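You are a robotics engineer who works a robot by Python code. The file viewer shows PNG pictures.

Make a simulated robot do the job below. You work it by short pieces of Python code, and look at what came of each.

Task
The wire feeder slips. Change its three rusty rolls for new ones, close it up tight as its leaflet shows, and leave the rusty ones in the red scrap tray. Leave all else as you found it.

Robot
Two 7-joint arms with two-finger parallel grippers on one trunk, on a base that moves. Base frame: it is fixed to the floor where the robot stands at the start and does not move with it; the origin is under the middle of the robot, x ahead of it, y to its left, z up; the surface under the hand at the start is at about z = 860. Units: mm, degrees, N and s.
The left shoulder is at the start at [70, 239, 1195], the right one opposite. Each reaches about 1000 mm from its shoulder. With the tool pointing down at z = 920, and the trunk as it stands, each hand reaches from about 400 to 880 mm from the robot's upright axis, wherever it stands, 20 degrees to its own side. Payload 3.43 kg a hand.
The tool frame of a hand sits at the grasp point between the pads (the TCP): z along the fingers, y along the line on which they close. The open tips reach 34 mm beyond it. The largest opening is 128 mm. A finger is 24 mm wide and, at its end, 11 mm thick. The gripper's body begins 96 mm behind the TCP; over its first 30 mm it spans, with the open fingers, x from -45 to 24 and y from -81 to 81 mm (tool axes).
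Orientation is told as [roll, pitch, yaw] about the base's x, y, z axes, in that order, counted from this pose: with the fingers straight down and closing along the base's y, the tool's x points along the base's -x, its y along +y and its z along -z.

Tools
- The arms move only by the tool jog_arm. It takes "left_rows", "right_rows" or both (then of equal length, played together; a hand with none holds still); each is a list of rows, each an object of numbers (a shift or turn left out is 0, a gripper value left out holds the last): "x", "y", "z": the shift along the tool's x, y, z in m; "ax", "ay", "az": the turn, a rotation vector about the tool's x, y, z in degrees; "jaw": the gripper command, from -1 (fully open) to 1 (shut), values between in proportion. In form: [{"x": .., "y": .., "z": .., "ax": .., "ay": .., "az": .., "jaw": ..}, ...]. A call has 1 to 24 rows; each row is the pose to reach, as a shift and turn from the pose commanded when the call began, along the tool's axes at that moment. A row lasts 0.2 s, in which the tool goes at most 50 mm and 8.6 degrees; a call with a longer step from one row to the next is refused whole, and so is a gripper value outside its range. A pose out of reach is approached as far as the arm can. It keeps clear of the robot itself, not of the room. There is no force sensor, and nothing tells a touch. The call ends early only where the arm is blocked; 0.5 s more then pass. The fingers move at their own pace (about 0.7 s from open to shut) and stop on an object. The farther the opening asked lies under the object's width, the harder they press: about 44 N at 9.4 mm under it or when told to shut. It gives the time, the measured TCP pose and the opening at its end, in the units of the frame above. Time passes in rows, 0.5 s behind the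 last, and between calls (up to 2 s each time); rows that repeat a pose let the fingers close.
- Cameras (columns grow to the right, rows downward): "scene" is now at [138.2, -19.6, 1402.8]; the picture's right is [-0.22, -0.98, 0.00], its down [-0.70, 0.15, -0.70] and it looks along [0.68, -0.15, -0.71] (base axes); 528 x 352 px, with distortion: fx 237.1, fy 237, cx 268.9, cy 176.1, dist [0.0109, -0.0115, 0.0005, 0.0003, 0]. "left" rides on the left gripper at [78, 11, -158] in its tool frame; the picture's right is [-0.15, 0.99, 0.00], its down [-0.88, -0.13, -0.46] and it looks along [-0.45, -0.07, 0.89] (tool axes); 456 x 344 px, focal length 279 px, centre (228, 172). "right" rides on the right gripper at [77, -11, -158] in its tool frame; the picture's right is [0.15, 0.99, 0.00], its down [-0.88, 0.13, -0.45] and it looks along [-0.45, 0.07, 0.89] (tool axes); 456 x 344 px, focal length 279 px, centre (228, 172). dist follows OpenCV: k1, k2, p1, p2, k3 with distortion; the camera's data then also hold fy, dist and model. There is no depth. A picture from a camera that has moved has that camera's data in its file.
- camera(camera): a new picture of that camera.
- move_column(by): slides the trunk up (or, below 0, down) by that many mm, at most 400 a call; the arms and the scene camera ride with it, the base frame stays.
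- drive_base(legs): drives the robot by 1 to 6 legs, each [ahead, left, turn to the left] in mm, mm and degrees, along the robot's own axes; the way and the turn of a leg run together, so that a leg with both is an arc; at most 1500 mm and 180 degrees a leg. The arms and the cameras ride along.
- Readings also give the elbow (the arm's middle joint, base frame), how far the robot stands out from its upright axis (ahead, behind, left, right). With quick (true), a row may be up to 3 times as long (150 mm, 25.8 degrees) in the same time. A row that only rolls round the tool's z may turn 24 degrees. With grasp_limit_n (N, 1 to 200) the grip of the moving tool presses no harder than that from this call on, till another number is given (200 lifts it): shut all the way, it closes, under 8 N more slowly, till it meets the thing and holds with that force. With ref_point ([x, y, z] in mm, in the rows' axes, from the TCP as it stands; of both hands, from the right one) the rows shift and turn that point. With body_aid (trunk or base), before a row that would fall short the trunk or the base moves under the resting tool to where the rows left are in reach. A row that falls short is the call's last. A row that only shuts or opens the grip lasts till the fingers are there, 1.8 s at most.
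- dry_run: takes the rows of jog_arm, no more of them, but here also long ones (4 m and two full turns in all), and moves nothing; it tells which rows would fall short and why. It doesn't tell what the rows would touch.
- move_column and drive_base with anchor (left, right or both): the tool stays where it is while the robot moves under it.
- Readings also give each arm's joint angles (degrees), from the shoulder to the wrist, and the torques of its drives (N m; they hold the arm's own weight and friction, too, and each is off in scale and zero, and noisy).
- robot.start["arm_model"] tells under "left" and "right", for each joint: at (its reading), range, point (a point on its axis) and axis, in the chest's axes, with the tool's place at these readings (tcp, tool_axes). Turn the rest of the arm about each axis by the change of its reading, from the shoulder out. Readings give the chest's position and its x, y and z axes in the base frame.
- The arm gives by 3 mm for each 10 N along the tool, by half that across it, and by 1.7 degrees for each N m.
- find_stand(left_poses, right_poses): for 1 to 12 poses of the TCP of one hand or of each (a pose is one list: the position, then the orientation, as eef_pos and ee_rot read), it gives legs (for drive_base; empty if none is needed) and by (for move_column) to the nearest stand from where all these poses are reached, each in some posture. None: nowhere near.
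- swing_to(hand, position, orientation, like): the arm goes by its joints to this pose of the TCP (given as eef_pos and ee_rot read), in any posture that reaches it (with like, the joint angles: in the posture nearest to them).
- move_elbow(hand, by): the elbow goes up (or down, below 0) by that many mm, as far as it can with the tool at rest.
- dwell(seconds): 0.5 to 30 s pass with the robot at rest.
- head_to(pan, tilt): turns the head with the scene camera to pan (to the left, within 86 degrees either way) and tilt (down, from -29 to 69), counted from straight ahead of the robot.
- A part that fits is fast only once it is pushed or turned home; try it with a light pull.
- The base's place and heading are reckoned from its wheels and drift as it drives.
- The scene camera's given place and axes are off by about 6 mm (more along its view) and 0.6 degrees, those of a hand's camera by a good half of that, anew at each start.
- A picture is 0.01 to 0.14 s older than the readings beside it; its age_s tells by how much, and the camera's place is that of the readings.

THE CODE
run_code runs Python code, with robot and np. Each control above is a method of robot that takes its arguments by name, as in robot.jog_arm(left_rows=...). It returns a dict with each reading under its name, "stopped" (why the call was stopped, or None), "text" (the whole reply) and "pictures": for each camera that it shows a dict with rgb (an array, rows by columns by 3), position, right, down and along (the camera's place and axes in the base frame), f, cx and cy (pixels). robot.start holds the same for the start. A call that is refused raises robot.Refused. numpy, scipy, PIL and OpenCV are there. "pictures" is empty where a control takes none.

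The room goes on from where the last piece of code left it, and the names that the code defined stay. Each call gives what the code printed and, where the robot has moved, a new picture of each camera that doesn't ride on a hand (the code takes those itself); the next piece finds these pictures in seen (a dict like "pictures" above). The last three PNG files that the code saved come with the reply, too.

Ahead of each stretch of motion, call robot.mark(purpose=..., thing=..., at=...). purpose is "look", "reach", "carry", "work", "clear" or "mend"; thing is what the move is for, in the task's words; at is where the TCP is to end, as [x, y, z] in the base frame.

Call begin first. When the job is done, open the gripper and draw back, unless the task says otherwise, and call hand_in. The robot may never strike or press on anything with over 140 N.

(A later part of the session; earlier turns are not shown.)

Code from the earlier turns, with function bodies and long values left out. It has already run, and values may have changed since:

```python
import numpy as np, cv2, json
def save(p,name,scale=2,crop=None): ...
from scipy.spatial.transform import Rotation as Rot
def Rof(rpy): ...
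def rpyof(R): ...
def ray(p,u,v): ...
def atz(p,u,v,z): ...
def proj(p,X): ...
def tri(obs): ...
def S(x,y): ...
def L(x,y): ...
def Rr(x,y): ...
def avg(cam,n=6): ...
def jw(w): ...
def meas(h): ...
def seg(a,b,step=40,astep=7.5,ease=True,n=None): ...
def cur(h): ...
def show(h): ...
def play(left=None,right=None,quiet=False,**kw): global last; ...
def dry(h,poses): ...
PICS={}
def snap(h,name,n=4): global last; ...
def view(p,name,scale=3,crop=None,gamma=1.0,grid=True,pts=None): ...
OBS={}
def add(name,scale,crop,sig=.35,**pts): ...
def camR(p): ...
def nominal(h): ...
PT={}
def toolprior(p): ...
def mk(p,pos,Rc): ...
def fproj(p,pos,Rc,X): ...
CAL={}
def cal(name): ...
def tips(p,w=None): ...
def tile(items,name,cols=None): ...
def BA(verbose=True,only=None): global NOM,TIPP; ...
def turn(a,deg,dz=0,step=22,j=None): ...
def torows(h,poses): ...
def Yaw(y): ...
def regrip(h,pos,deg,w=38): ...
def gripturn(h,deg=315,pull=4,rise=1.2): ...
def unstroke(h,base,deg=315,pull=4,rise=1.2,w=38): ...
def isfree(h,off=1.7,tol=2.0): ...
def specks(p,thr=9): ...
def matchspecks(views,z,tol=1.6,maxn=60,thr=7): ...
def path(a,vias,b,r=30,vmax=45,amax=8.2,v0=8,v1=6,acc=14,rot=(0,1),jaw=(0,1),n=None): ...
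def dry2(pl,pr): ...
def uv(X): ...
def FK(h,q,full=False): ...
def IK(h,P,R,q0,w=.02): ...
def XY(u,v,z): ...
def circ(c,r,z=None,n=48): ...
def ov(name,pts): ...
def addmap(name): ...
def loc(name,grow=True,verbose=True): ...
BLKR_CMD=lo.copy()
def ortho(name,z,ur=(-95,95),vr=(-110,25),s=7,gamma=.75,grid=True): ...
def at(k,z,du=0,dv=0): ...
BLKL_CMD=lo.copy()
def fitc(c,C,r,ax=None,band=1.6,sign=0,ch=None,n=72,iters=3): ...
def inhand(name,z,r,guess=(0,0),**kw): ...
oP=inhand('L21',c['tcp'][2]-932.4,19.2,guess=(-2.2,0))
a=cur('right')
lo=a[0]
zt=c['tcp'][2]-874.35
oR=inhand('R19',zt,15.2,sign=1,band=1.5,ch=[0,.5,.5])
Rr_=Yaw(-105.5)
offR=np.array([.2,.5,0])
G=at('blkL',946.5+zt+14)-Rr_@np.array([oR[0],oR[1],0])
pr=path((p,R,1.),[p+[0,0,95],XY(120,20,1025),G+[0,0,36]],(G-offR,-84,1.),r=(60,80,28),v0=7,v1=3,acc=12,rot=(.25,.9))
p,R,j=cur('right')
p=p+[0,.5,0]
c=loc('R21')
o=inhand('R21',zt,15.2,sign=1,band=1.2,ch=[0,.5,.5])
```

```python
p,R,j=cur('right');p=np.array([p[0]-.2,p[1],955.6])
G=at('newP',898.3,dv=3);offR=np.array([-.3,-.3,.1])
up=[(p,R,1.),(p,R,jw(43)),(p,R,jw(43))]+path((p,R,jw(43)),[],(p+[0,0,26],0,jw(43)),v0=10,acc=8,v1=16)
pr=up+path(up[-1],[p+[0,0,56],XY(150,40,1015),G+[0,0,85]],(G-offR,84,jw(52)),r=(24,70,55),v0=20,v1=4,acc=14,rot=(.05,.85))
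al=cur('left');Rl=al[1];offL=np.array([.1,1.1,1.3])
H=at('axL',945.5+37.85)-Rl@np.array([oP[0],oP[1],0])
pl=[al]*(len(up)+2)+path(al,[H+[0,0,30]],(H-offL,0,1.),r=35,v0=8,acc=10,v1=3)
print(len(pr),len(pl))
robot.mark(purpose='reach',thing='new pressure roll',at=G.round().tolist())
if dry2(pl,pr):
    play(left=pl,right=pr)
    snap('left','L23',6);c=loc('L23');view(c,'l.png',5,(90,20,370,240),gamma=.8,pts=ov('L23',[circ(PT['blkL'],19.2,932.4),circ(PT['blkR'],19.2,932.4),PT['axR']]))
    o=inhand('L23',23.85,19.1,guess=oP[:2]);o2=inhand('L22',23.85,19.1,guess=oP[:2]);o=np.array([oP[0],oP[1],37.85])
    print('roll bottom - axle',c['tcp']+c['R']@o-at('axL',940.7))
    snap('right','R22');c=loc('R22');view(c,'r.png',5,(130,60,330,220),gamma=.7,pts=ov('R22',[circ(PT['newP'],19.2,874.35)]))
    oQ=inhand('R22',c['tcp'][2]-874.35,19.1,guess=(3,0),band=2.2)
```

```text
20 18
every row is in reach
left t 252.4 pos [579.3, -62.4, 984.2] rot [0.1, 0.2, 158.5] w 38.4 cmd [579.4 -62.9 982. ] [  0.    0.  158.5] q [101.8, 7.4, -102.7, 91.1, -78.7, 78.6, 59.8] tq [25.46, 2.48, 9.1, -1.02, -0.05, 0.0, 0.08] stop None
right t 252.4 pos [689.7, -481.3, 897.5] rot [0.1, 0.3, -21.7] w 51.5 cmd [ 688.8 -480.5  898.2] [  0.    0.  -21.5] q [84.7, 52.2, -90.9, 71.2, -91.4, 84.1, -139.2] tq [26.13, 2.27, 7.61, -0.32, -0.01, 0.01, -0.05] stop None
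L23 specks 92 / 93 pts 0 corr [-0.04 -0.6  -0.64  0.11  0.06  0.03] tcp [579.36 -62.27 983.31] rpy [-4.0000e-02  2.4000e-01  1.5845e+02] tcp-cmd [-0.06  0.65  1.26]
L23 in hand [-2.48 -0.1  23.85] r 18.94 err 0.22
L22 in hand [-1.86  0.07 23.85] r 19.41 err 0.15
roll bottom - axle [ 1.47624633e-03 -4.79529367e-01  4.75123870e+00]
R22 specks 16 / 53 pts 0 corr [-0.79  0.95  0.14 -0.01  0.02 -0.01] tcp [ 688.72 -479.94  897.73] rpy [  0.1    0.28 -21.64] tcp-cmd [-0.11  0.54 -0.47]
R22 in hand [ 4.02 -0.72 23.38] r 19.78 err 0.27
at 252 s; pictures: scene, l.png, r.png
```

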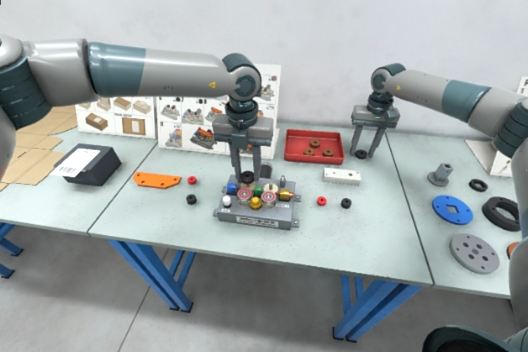

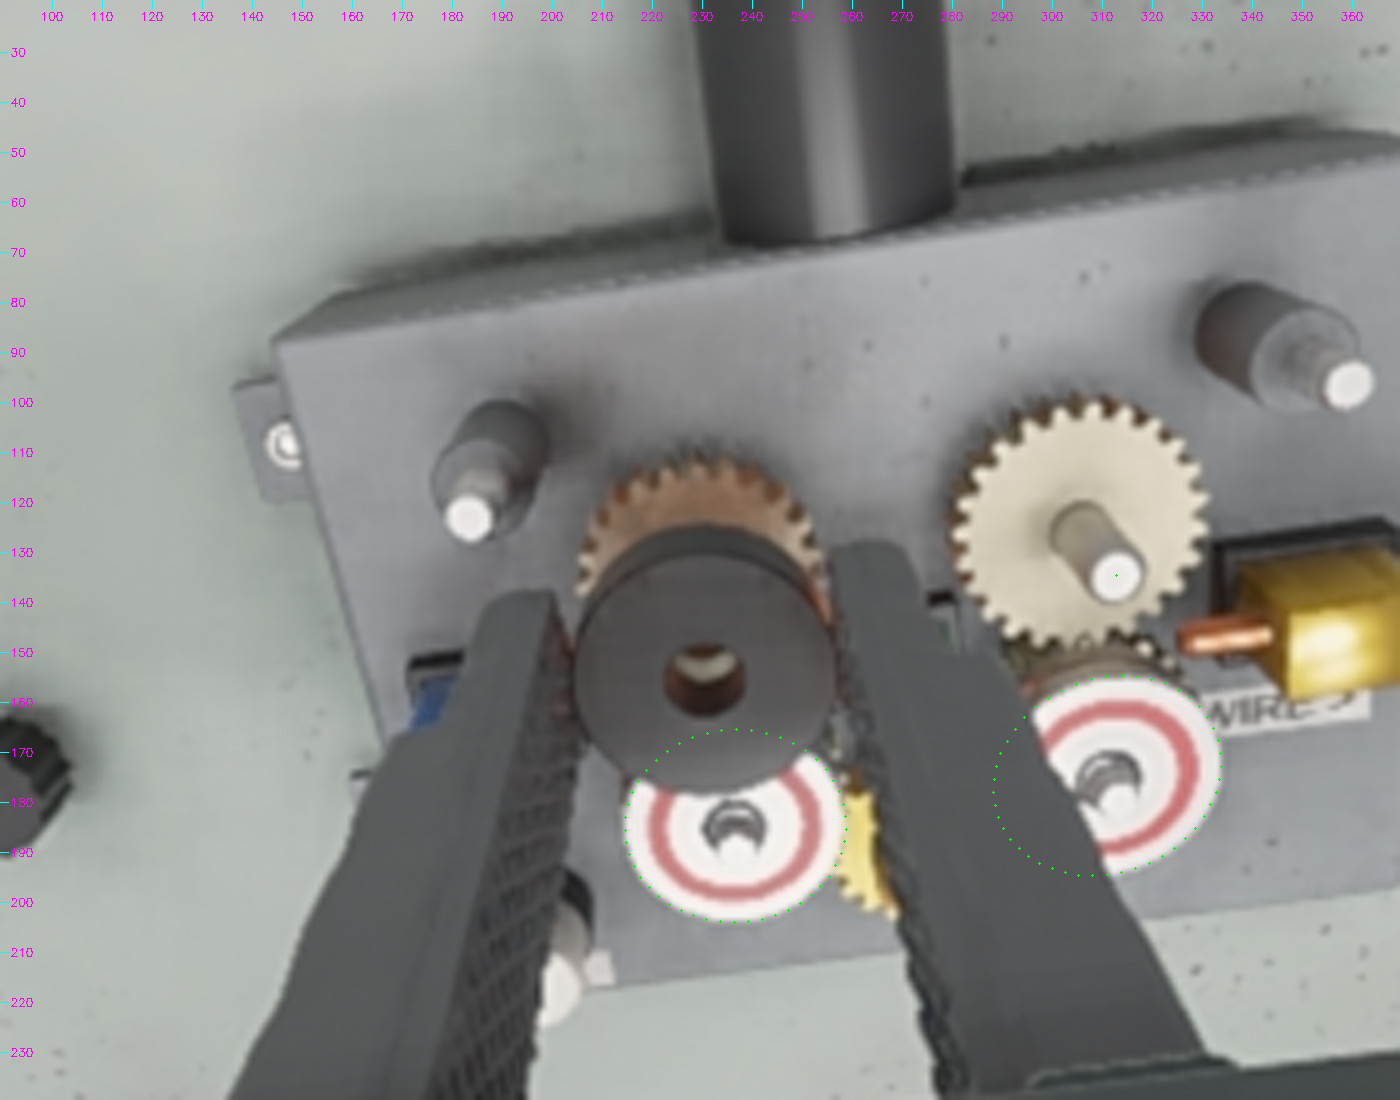

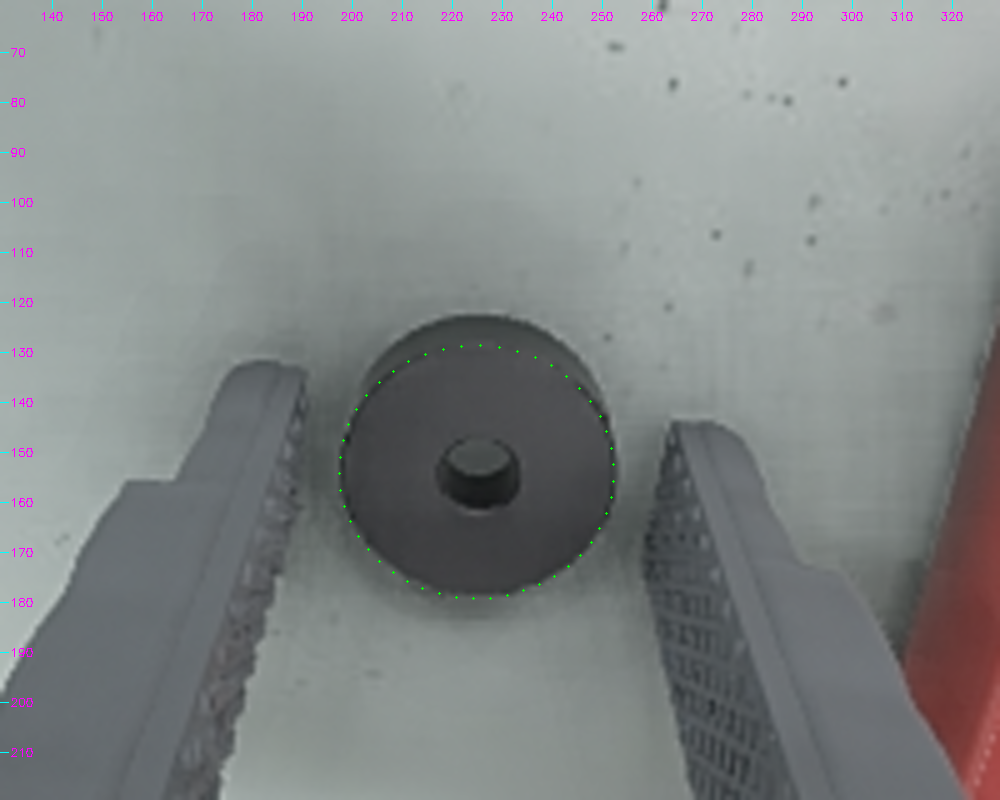

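```python
p,R,j=cur('left');p=p+[0,.3,0]
pl=[(np.array([p[0],p[1],z]),R,j) for z in(980,977.5,975,972,968.5,965,961.5,958,955,952.2)]
q,Rq,j=cur('right');q=q+Rq@np.array([0,-.3,0])
pr=[(q,Rq,1.)]*4+path((q,Rq,1.),[q+[0,0,90]],(XY(250,150,1010),0,1.),r=60,v0=7,acc=14,v1=10)
print(len(pl),len(pr))
robot.mark(purpose='work',thing='good pressure roll',at=at('axL',956).round(1).tolist())
play(left=pl,right=pr,grasp_limit_n=30)
snap('left','L24');c=loc('L24');o=inhand('L24',23.85,19.1,guess=oP[:2]);o=np.array([oP[0],oP[1],37.85])
print('roll bottom - seat',c['tcp']+c['R']@o-at('axL',918.4))
view(c,'l.png',5,(130,80,330,240),gamma=.8,pts=ov('L24',[circ(PT['axL'],19.2,932.4),circ(PT['blkL'],19.2,932.4)]))
snap('right','R23',6);c=loc('R23')
tile([(PICS['R11'],8,(185,115,265,195),.7,None),(PICS['R23'],8,(185,115,265,195),.6,None)],'r.png')
```

```text
10 12
left t 255.3 pos [579.5, -61.6, 955.3] rot [0.0, 0.2, 158.5] w 38.4 cmd [579.4 -62.6 952.2] [  0.    0.  158.5] q [99.7, 7.2, -104.0, 91.2, -80.8, 76.9, 60.2] tq [22.89, 1.9, 7.24, -1.43, 0.09, 0.11, 0.05] stop None
right t 255.3 pos [636.1, -388.7, 1009.5] rot [0.1, 0.3, -21.7] w 37.4 cmd [ 637.6 -387.6 1010. ] [  0.    0.  -21.5] q [93.1, 54.0, -87.1, 91.7, -87.9, 95.3, -120.5] tq [24.12, 0.99, 8.87, -0.39, -0.01, -0.07, -0.02] stop None
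L24 specks 80 / 81 pts 0 corr [ 0.28 -0.43  0.29  0.07  0.05  0.  ] tcp [579.64 -61.51 956.21] rpy [-7.0000e-02  2.7000e-01  1.5847e+02] tcp-cmd [0.22 1.11 4.01]
L24 in hand [-2.54  0.   23.85] r 18.9 err 0.14
roll bottom - seat [ 0.30082229  0.28601588 -0.04745981]
R23 specks 121 / 148 pts 0 corr [ 0.37 -0.41  0.25  0.03 -0.08 -0.01] tcp [ 636.89 -388.21 1010.99] rpy [  0.07   0.22 -21.67] tcp-cmd [-0.67 -0.57  0.99]
at 255 s; pictures: scene, l.png, r.png
```

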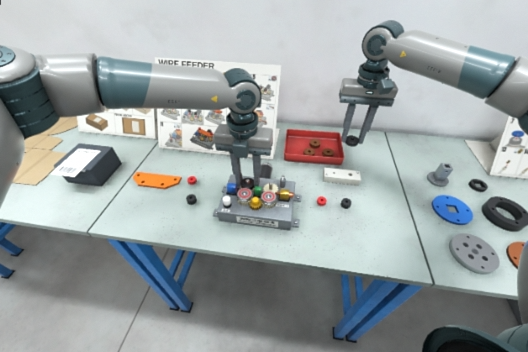

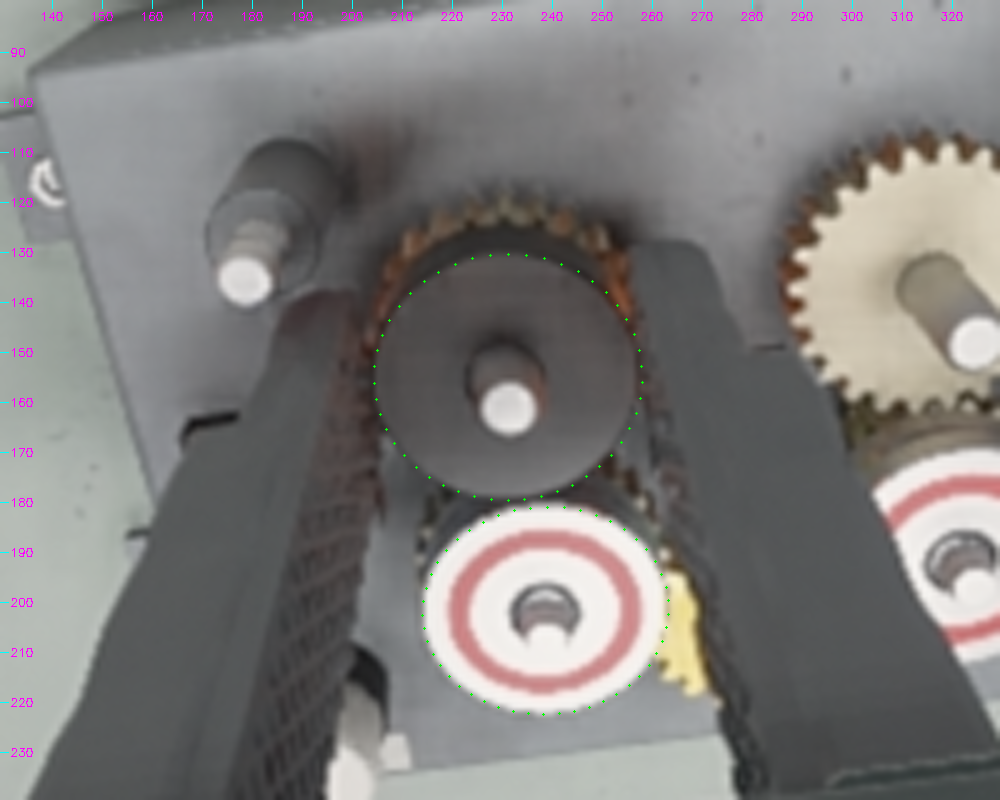

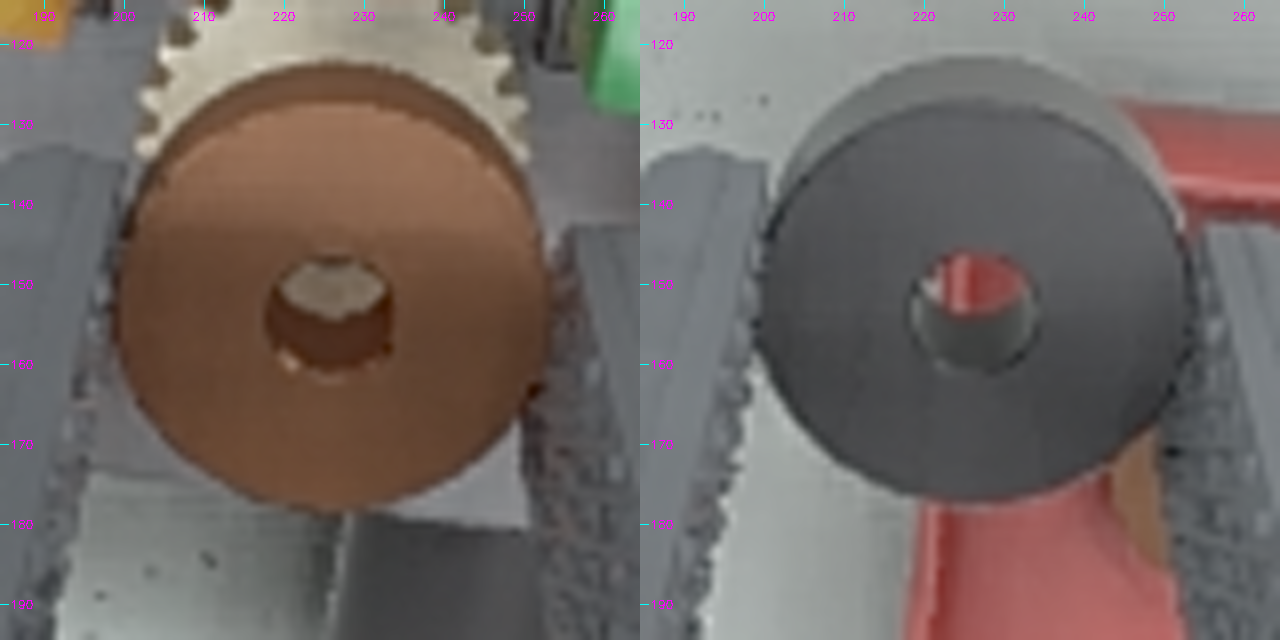

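```python
o1=inhand('R11',23.9,19.0,guess=(3.2,0),band=1.0);o2=inhand('R23',23.4,19.0,guess=(3.9,0),band=1.0);inhand('R11',23.9,5.5,guess=(3.2,0),band=.9);inhand('R23',23.4,5.5,guess=(3.9,0),band=.9)
oQ=np.array([3.9,0,37.4])
p,R,j=cur('left');p=np.array([p[0],p[1],954.9])
up=[(p,R,1.),(p,R,jw(44)),(p,R,jw(44))]+path((p,R,jw(44)),[],(p+[0,0,26],0,jw(44)),v0=10,acc=8,v1=14)
Gk=BLKL_CMD+[0,0,-1.5]
pl=up+path(up[-1],[p+[0,0,52],Gk+[0,0,95]],(Gk,101,jw(42)),r=(22,55),v0=16,v1=4,acc=8,rot=(.04,.9))
ar=cur('right');offR=np.array([.4,.8,0])
H=at('axR',945.5+37.4)-ar[1]@np.array([oQ[0],oQ[1],0])
pr=[ar]*(len(up)+2)+path(ar,[H+[0,0,30]],(H-offR,0,1.),r=35,v0=8,acc=10,v1=3)
print(len(pl),len(pr))
robot.mark(purpose='carry',thing='new pressure roll',at=at('axR',956,dv=3.9).round(1).tolist())
if dry2(pl,pr):
    play(left=pl,right=pr)
    snap('right','R24',6);c=loc('R24');view(c,'r.png',5,(90,20,370,240),gamma=.8,pts=ov('R24',[circ(PT['blkL'],19.2,932.4),circ(PT['blkR'],19.2,932.4),PT['axL']]))
    inhand('R24',23.4,19.0,guess=(3.9,0),band=1.0);inhand('R24',23.4,5.5,guess=(3.9,0),band=.9)
    print('roll bottom - axle',c['tcp']+c['R']@oQ-at('axR',940.7))
    snap('left','L25',6);c=loc('L25');view(c,'l.png',8,(180,105,280,195),gamma=.7)
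    inhand('L25',c['tcp'][2]-882.35,4.0,band=1.5,sign=1)
```

```text
R11 in hand [ 3.37 -0.18 23.9 ] r 19.45 err 0.08
R23 in hand [ 4.1 -0.1 23.4] r 19.21 err 0.07
R11 in hand [ 3.28 -0.18 23.9 ] r 5.35 err 0.12
R23 in hand [ 3.79e+00 -2.00e-02  2.34e+01] r 5.34 err 0.1
22 19
every row is in reach
left t 260.6 pos [600.2, 103.4, 901.8] rot [0.1, -0.1, -100.3] w 42.1 cmd [599.9 102.  899.4] [   0.     0.  -100.5] q [101.5, 24.6, -116.0, 100.3, -83.2, 67.3, 151.7] tq [23.9, 1.45, 7.9, -1.46, 0.05, 0.01, 0.01] stop None
right t 260.6 pos [556.1, -122.1, 982.8] rot [0.1, 0.3, -21.7] w 37.4 cmd [ 556.9 -122.6  982.9] [  0.    0.  -21.5] q [92.1, 32.8, -89.0, 110.3, -87.6, 91.2, -80.8] tq [25.81, 1.75, 8.35, -0.1, -0.17, -0.06, -0.04] stop None
R24 specks 97 / 99 pts 0 corr [ 0.53  0.32  0.43  0.08 -0.07 -0.06] tcp [ 556.92 -121.63  983.59] rpy [ 2.000e-02  2.500e-01 -2.158e+01] tcp-cmd [-0.01  1.01  0.69]
R24 in hand [ 3.58 -0.04 23.4 ] r 18.89 err 0.1
R24 in hand [ 3.89 -0.1  23.4 ] r 5.37 err 0.1
roll bottom - axle [-0.55908659  0.28158796  5.50774656]
L25 specks 88 / 93 pts 0 corr [ 0.4   0.29 -0.67  0.08  0.02 -0.  ] tcp [600.51 103.78 900.41] rpy [ 1.0000e-02 -5.0000e-02 -1.0032e+02] tcp-cmd [0.61 1.78 1.01]
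L25 in hand [-1.010e+00  1.000e-02  1.806e+01] r 3.84 err 0.14
at 261 s; pictures: scene, r.png, l.png
```

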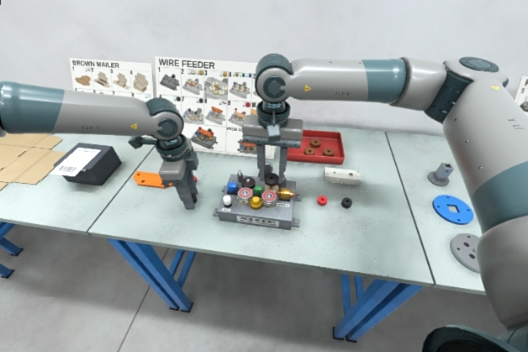

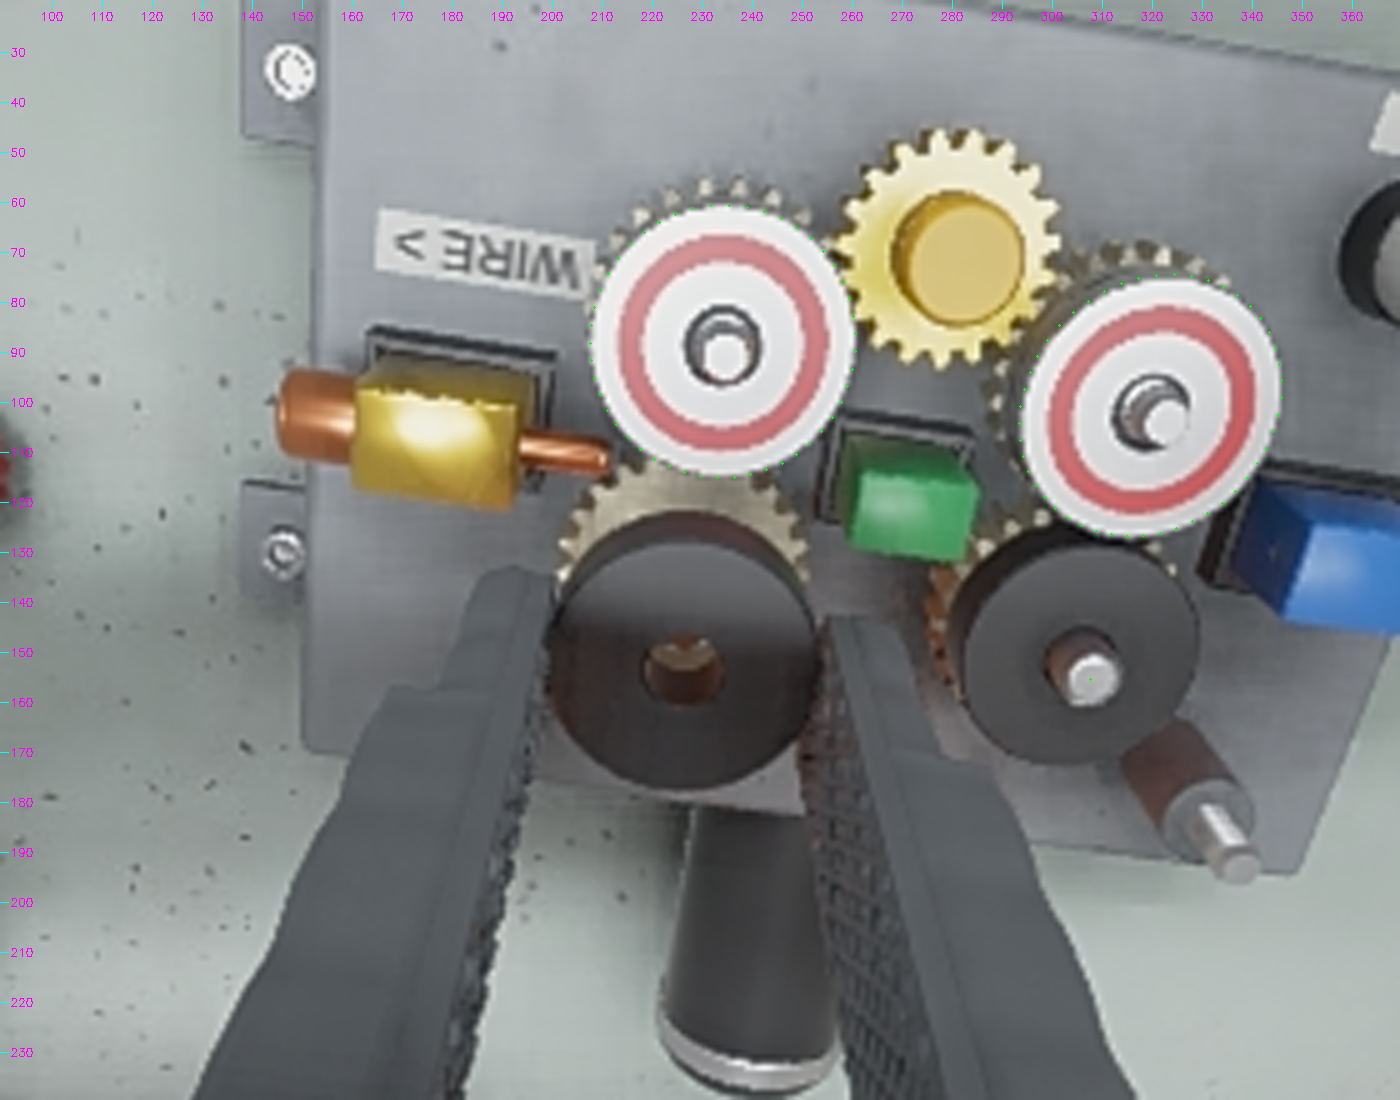

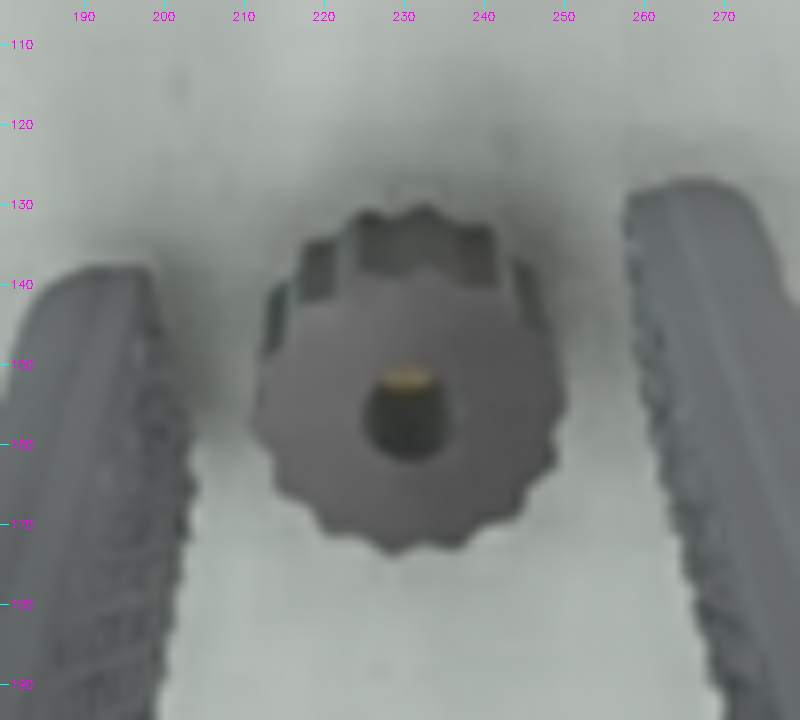

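```python
def toolpt(name,u,v,z):
    c=cal(name);o,d=ray(c,u,v);o=c['R'].T@(o-c['tcp']);d=c['R'].T@d;return o+d*(z-o[2])/d[2]
zk=CAL['L25']['tcp'][2]-882.35
print(toolpt('L25',230.4,156.3,zk));o=inhand('L25',zk,4.0,band=1.2,sign=1,ch=[0,0,1])
p,R,j=cur('right');p=p+[.35,-.25,0]
pr=[(np.array([p[0],p[1],z]),R,j) for z in(980.5,978,975.5,972.5,969,965.5,962,958.5,955.5,952.6)]
q,Rq,j=cur('left');q=q+Rq@np.array([o[0],o[1],0])*.8
pl=[(q,Rq,jw(34))]+[(q,Rq,1.)]*3+path((q,Rq,1.),[q+[0,0,85]],(np.array([590,90,1012.]),0,1.),r=40,v0=7,acc=14,v1=10)
robot.mark(purpose='work',thing='new pressure roll',at=at('axR',956,dv=3.9).round(1).tolist())
play(left=pl,right=pr,grasp_limit_n=200)
snap('right','R25');c=loc('R25');inhand('R25',23.4,19.0,guess=(3.9,0),band=1.0)
print('roll bottom - seat',c['tcp']+c['R']@oQ-at('axR',918.4))
view(c,'r.png',5,(130,40,360,220),gamma=.8,pts=ov('R25',[circ(PT[k],19.2,932.4) for k in('axL','axR','blkL','blkR')]))
snap('left','L26',6);c=loc('L26');oK=inhand('L26',zk,4.0,band=1.2,sign=1,ch=[0,0,1]);view(c,'l.png',8,(180,105,280,195),gamma=.7,pts=ov('L26',[[c['tcp']+c['R']@(oK+[r*np.cos(t),r*np.sin(t),0]) for t in np.linspace(0,6.28,24) for r in(4,13.8)]]))
```

```text
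[-0.30749897  0.10658577 18.06362679]
L25 in hand [-0.97  0.04 18.06] r 3.88 err 0.13
left t 263.1 pos [589.7, 91.2, 1013.2] rot [0.1, -0.1, -100.3] w 25.8 cmd [ 590.   90. 1012.] [   0.     0.  -100.5] q [110.2, 25.1, -110.1, 101.9, -74.3, 75.6, 151.4] tq [23.29, 0.92, 8.87, -2.99, 0.12, 0.11, -0.05] stop None
right t 263.1 pos [558.1, -122.9, 955.8] rot [0.2, -0.1, -21.7] w 37.2 cmd [ 557.3 -122.9  952.6] [  0.    0.  -21.5] q [89.6, 32.8, -90.2, 110.5, -90.7, 89.6, -80.7] tq [23.06, 0.95, 5.99, -0.46, -0.2, -0.17, 0.02] stop None
R25 specks 103 / 104 pts 0 corr [-0.67  0.29 -0.18  0.01  0.   -0.06] tcp [ 556.87 -121.98  956.34] rpy [  0.1   -0.11 -21.58] tcp-cmd [-0.41  0.9   3.74]
R25 in hand [3.73e+00 2.00e-02 2.34e+01] r 18.87 err 0.17
roll bottom - seat [-0.36788448 -0.1127896   0.53286921]
L26 specks 92 / 92 pts 0 corr [-0.1  -0.29  0.09  0.    0.02 -0.01] tcp [ 589.12   91.27 1013.6 ] rpy [ 5.0000e-02 -6.0000e-02 -1.0032e+02] tcp-cmd [-0.88  1.27  1.6 ]
L26 in hand [-0.62 -0.1  18.06] r 3.99 err 0.09
at 263 s; pictures: scene, r.png, l.png
```

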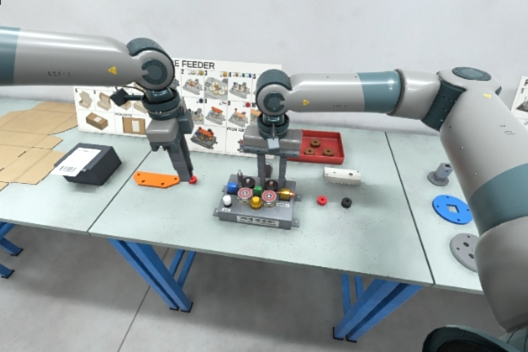

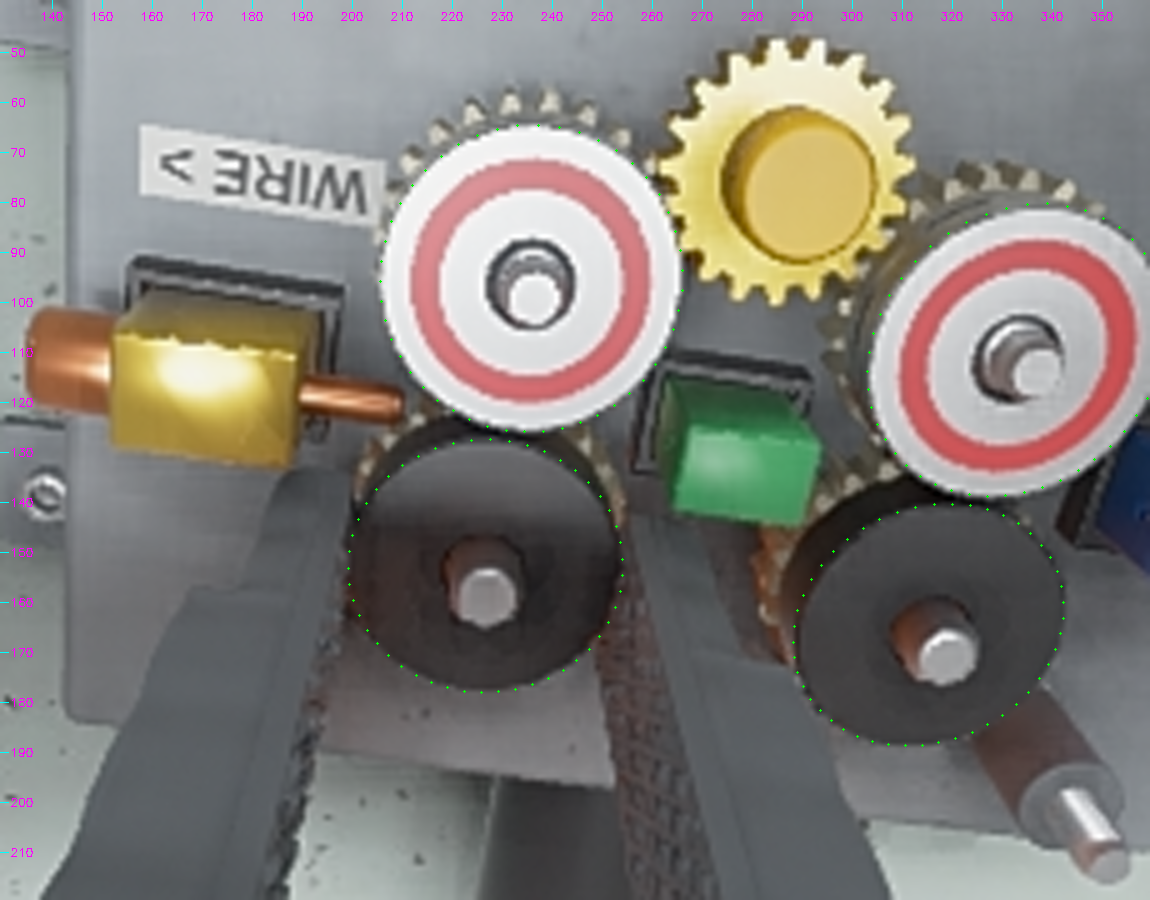

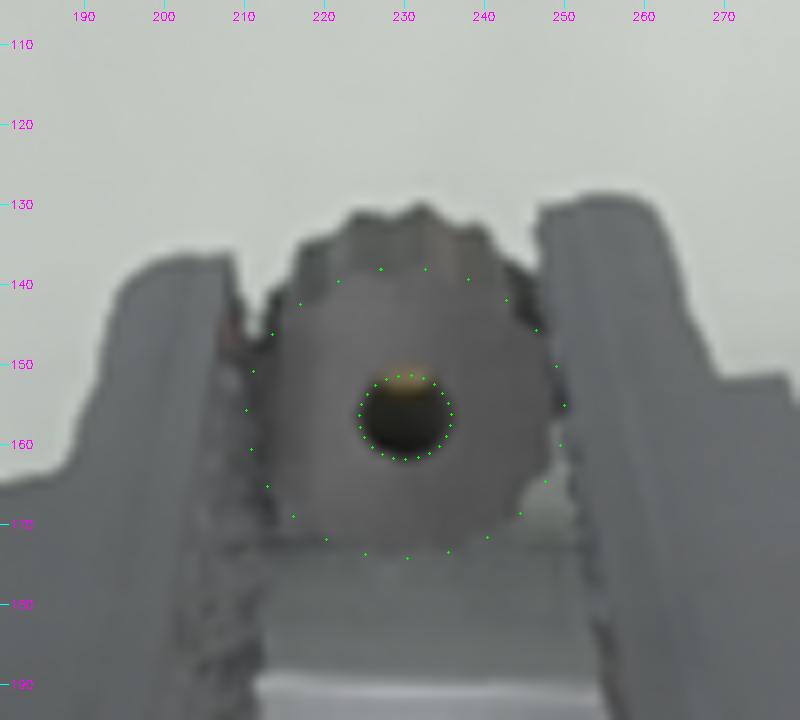

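```python
print('shaftL',tri([(cal('R16'),90+680.5/5-.5,20+712.5/5-.5),(cal('R10'),90+1231.5/5-.5,20+478.5/5-.5),(cal('L20'),90+746.5/5-.5,20+938.5/5-.5),(cal('R13'),90+815.5/5-.5,20+231.5/5-.5),(cal('L17'),90+664.5/5-.5,20+157.5/5-.5)]))
print('shaftR',tri([(cal('R13'),90+678.5/5-.5,20+714.5/5-.5),(cal('R10'),90+729.5/5-.5,20+405.5/5-.5),(cal('L13'),140+522.5/6-.5,80+787.5/6-.5),(cal('L10'),60+686.5/4-.5,216.5/4-.5)]))
print('studL',tri([(cal('L20'),90+443.5/5-.5,20+578.5/5-.5),(cal('L23'),90+469.5/5-.5,20+518.5/5-.5),(cal('R16'),90+1244.5/5-.5,20+652.5/5-.5),(cal('R10'),90+1301.5/5-.5,20+972.5/5-.5),(cal('L7'),*OBS[('L7','stL')][:2])]))
print('studR',tri([(cal('L23'),90+1347.5/5-.5,20+384.5/5-.5),(cal('R8'),60+283.5/4-.5,421.5/4-.5),(cal('R7'),60+1020.5/4-.5,748.5/4-.5),(cal('L7'),*OBS[('L7','stR')][:2]),(cal('L17'),90+1123.5/5-.5,20+769.5/5-.5)]))
p,R,j=cur('right');p=np.array([p[0],p[1],956.])
up=[(p,R,1.),(p,R,jw(44)),(p,R,jw(44))]+path((p,R,jw(44)),[],(p+[0,0,26],0,jw(44)),v0=10,acc=8,v1=14)
Gk=BLKR_CMD+[0,0,-2]
pr=up+path(up[-1],[p+[0,0,52],Gk+[0,0,95]],(Gk,67.5,jw(42)),r=(22,55),v0=16,v1=4,acc=10,rot=(.04,.9))
oK=np.array([-.15,-.1,zk+22]);al=cur('left');offL=np.array([.15,.9,1.3])
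H=at('blkL',944.5+oK[2])-al[1]@np.array([oK[0],oK[1],0])
pl=[al]*(len(up)+3)+path(al,[H+[0,0,26]],(H-offL,0,1.),r=30,v0=6,acc=8,v1=3)
print(len(pl),len(pr))
robot.mark(purpose='carry',thing='left black knob',at=at('blkL',977.5).round(1).tolist())
if dry2(pl,pr):
    play(left=pl,right=pr)
    snap('left','L27',6);c=loc('L27');view(c,'l.png',5,(130,40,360,240),gamma=.8,pts=ov('L27',[circ(PT[k],19.2,932.4) for k in('axL','axR','blkL','blkR')]))
    print('knob bottom - shaft',c['tcp']+c['R']@oK-at('blkL',940))
    snap('right','R26',6);c=loc('R26');view(c,'r.png',8,(180,110,280,200),gamma=.7)
```

```text
shaftL (array([539.7, -46.1, 939.6]), [0.2, 0.1, 0.1, 0.2, 0.2])
shaftR (array([ 516.6, -105.5,  940.3]), [0.1, 0.2, 0.1, 0.1])
studL (array([612.1, -42.2, 947.8]), [0.1, 0.1, 0.2, 0.2, 0.3])
studR (array([ 567. , -157.4,  947.6]), [0.5, 0.3, 0.7, 0.1, 0.1])
18 17
every row is in reach
left t 267.8 pos [541.0, -46.3, 985.0] rot [0.0, -0.1, -100.3] w 25.8 cmd [539.9 -47.  983.3] [   0.     0.  -100.5] q [108.0, 8.8, -109.1, 100.3, -74.8, 71.4, 165.7] tq [23.62, 3.18, 9.16, -2.47, 0.14, 0.03, 0.01] stop None
right t 267.8 pos [489.4, -328.4, 899.5] rot [0.1, 0.0, 45.9] w 43.2 cmd [ 489.4 -327.1  900.4] [ 0.  0. 46.] q [83.6, 62.5, -92.6, 123.4, -97.2, 84.7, -164.6] tq [18.49, 3.26, 7.44, 1.13, -0.1, -0.08, 0.01] stop None
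L27 specks 53 / 54 pts 0 corr [-0.12 -0.64 -0.43 -0.02  0.05 -0.02] tcp [539.8  -45.96 984.81] rpy [-1.000e-02 -1.000e-02 -1.003e+02] tcp-cmd [-0.08  1.03  1.55]
knob bottom - shaft [-0.2350135   0.12308619  4.74709518]
R26 specks 162 / 164 pts 0 corr [-0.57  0.79  0.14  0.06 -0.06 -0.01] tcp [ 488.82 -327.45  899.83] rpy [ 0.05 -0.06 45.96] tcp-cmd [-0.61 -0.31 -0.57]
at 268 s; pictures: scene, l.png, r.png
```

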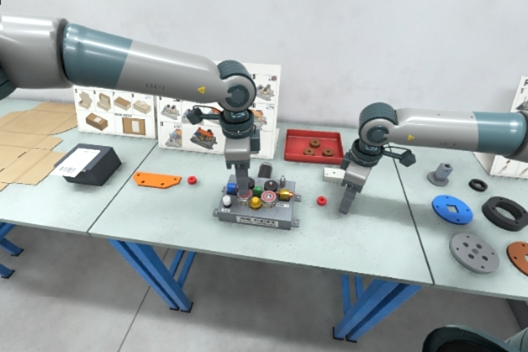

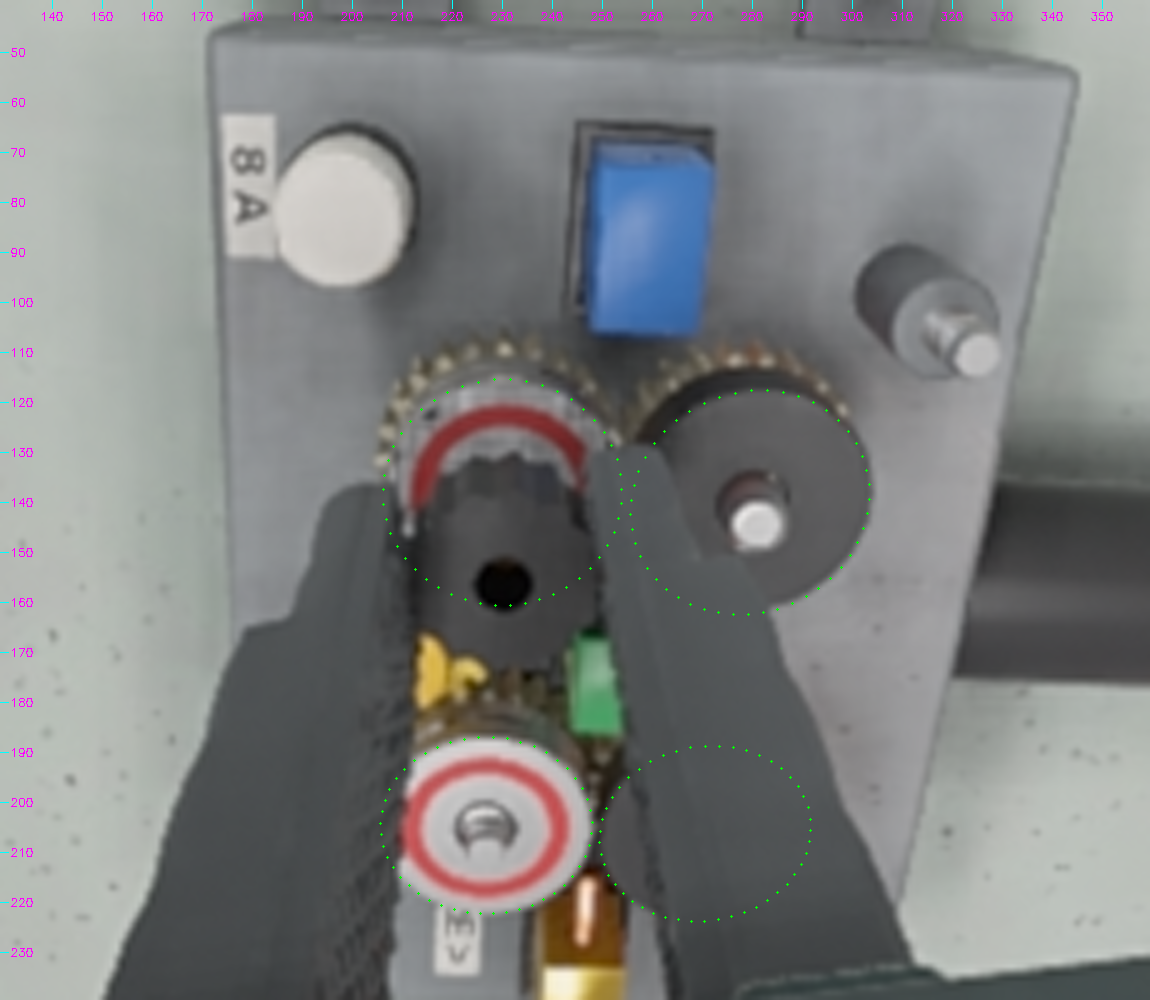

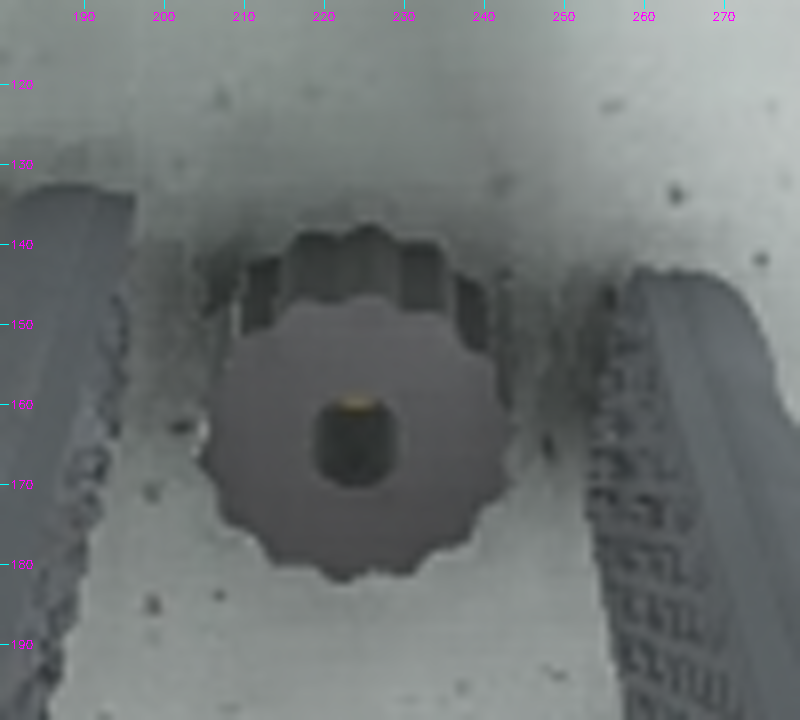

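```python
zr=CAL['R26']['tcp'][2]-882.35;o=toolpt('R26',224.1,164.7,zr);print(o)
q,Rq,j=cur('right');q=q+Rq@np.array([o[0],o[1],0])
pr=[(q,Rq,jw(34))]+[(q,Rq,1.)]*3+path((q,Rq,1.),[q+[0,0,85]],(np.array([492,-300,1012.]),20,1.),r=40,v0=7,acc=14,v1=10,rot=(.3,1))
p,R,j=cur('left');p=p+[.1,0,0]
pl=[(np.array([p[0],p[1],z]),R,j) for z in(981.5,979.8,978.3,976.8,975.3,973.8)]
robot.mark(purpose='work',thing='left black knob',at=at('blkL',973).round(1).tolist())
if dry2(pl,pr):
    play(left=pl,right=pr)
    snap('left','L28',4);c=loc('L28');print('knob bottom - seat',c['tcp']+c['R']@oK-at('blkL',932.4));view(c,'l.png',8,(180,105,280,195),gamma=.6)
    snap('right','R27',6);c=loc('R27');view(c,'r.png',8,(180,110,280,200),gamma=.7)
```

```text
[-1.93784431 -0.72136822 17.48153385]
right hand would fall short: row 8, 9, 10 (row 8: joint 7 at its end (1 is at the shoulder); short by 9.0 mm and 2.0 degrees; another posture of the arm reaches the last pose; with body_aid the robot looks for a place from which the rows are in reach)
at 268 s; pictures: scene
```

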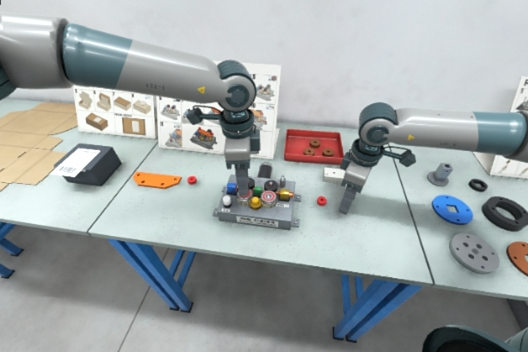

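```python
pr=[(q,Rq,jw(34))]+[(q,Rq,1.)]*3+path((q,Rq,1.),[q+[0,0,85]],(np.array([492,-300,1012.]),0,1.),r=40,v0=7,acc=14,v1=10)
if dry2(pl,pr):
    play(left=pl,right=pr)
    snap('left','L28',4);c=loc('L28');print('knob bottom - seat',c['tcp']+c['R']@oK-at('blkL',932.4));view(c,'l.png',8,(180,105,280,195),gamma=.6)
    snap('right','R27',6);c=loc('R27');view(c,'r.png',8,(180,110,280,200),gamma=.7)
```

```text
every row is in reach
left t 270.4 pos [540.7, -46.8, 977.0] rot [0.0, -0.1, -100.3] w 25.8 cmd [540.  -47.  973.8] [   0.     0.  -100.5] q [107.5, 8.7, -109.5, 100.2, -75.3, 71.0, 165.8] tq [22.79, 3.14, 7.42, -1.98, -0.3, -0.24, 0.05] stop None
right t 270.4 pos [490.2, -299.9, 1012.3] rot [0.2, 0.0, 45.9] w 24.2 cmd [ 492. -300. 1012.] [ 0.  0. 46.] q [94.7, 59.0, -87.0, 124.0, -84.0, 94.4, -160.6] tq [19.49, 0.65, 7.74, -1.27, -0.15, -0.13, 0.0] stop None
L28 specks 48 / 49 pts 0 corr [-0.39  0.11  0.2   0.05  0.05 -0.  ] tcp [540.09 -45.95 977.08] rpy [-7.0000e-02 -0.0000e+00 -1.0029e+02] tcp-cmd [0.11 1.04 3.28]
knob bottom - seat [0.01890022 0.14677201 4.61734403]
R27 specks 197 / 206 pts 0 corr [ 0.54  0.69  0.03  0.03 -0.08 -0.05] tcp [ 490.89 -299.48 1012.15] rpy [ 0.17 -0.06 45.97] tcp-cmd [-1.11  0.52  0.15]
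at 270 s; pictures: scene, l.png, r.png
```

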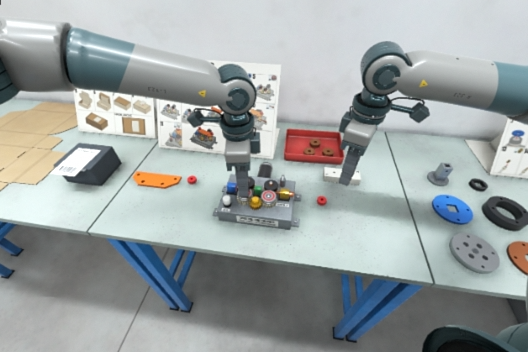

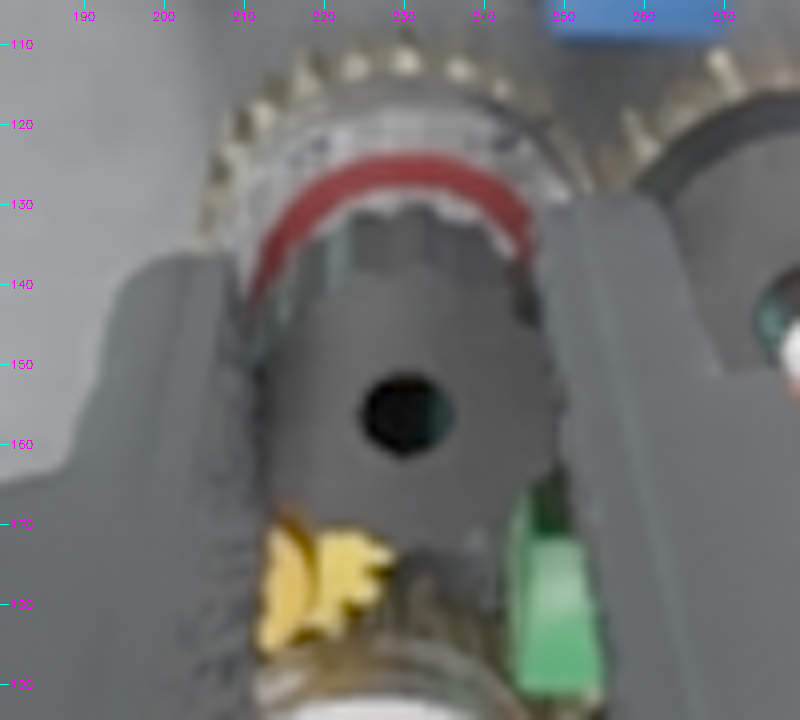

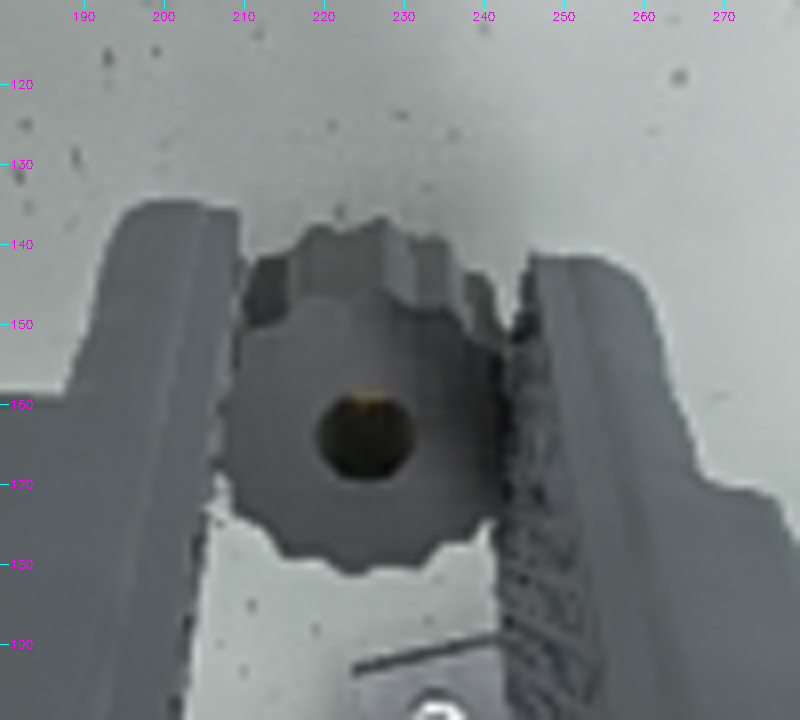

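```python
def turnabout(a,o,deg,dz=0,step=23.5,ease=True):
    p,R,j=a;o=np.array([o[0],o[1],0.]);C=p+R@o
    n=max(1,int(np.ceil(abs(deg)/step))+(1 if ease and abs(deg)>2*step else 0));w=np.ones(n)
    if n>2 and ease:w[0]=w[-1]=.5
    out=[]
    for s in np.cumsum(w)/w.sum():
        Rn=Rot.from_euler('z',deg*s,degrees=True).as_matrix()@R;out.append((C-Rn@o+[0,0,dz*s],Rn,j))
    return out
play(left=turnabout(cur('left'),oK,-329,dz=-1.15));total=329
snap('left','L29',4);c=loc('L29');print('knob bottom - seat',c['tcp']+c['R']@oK-at('blkL',932.4));inhand('L29',zk,4.0,band=1.2,sign=1);inhand('L28',zk,4.0,band=1.2,sign=1)
view(c,'l.png',8,(180,105,280,195),gamma=.6)
```

```text
left t 274.0 pos [539.7, -45.5, 976.4] rot [0.0, 0.1, -69.6] w 25.8 cmd [539.9 -46.9 972.6] [  0.    0.  -69.5] q [95.0, 11.2, -94.2, 100.2, -85.9, 85.9, -160.8] tq [21.76, 2.1, 8.13, -0.99, -0.16, -0.03, 0.03] stop None
L29 specks 81 / 88 pts 0 corr [ 0.05  0.27 -0.54  0.05 -0.02 -0.16] tcp [540.01 -45.9  975.98] rpy [-1.000e-01  4.000e-02 -6.938e+01] tcp-cmd [0.12 1.05 3.33]
knob bottom - seat [-0.0064977   0.15023652  3.51275713]
L29 in hand [-0.33 -0.11 18.06] r 4.07 err 0.04
L28 in hand [-0.4  -0.02 18.06] r 4.03 err 0.06
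at 274 s; pictures: scene, l.png
```

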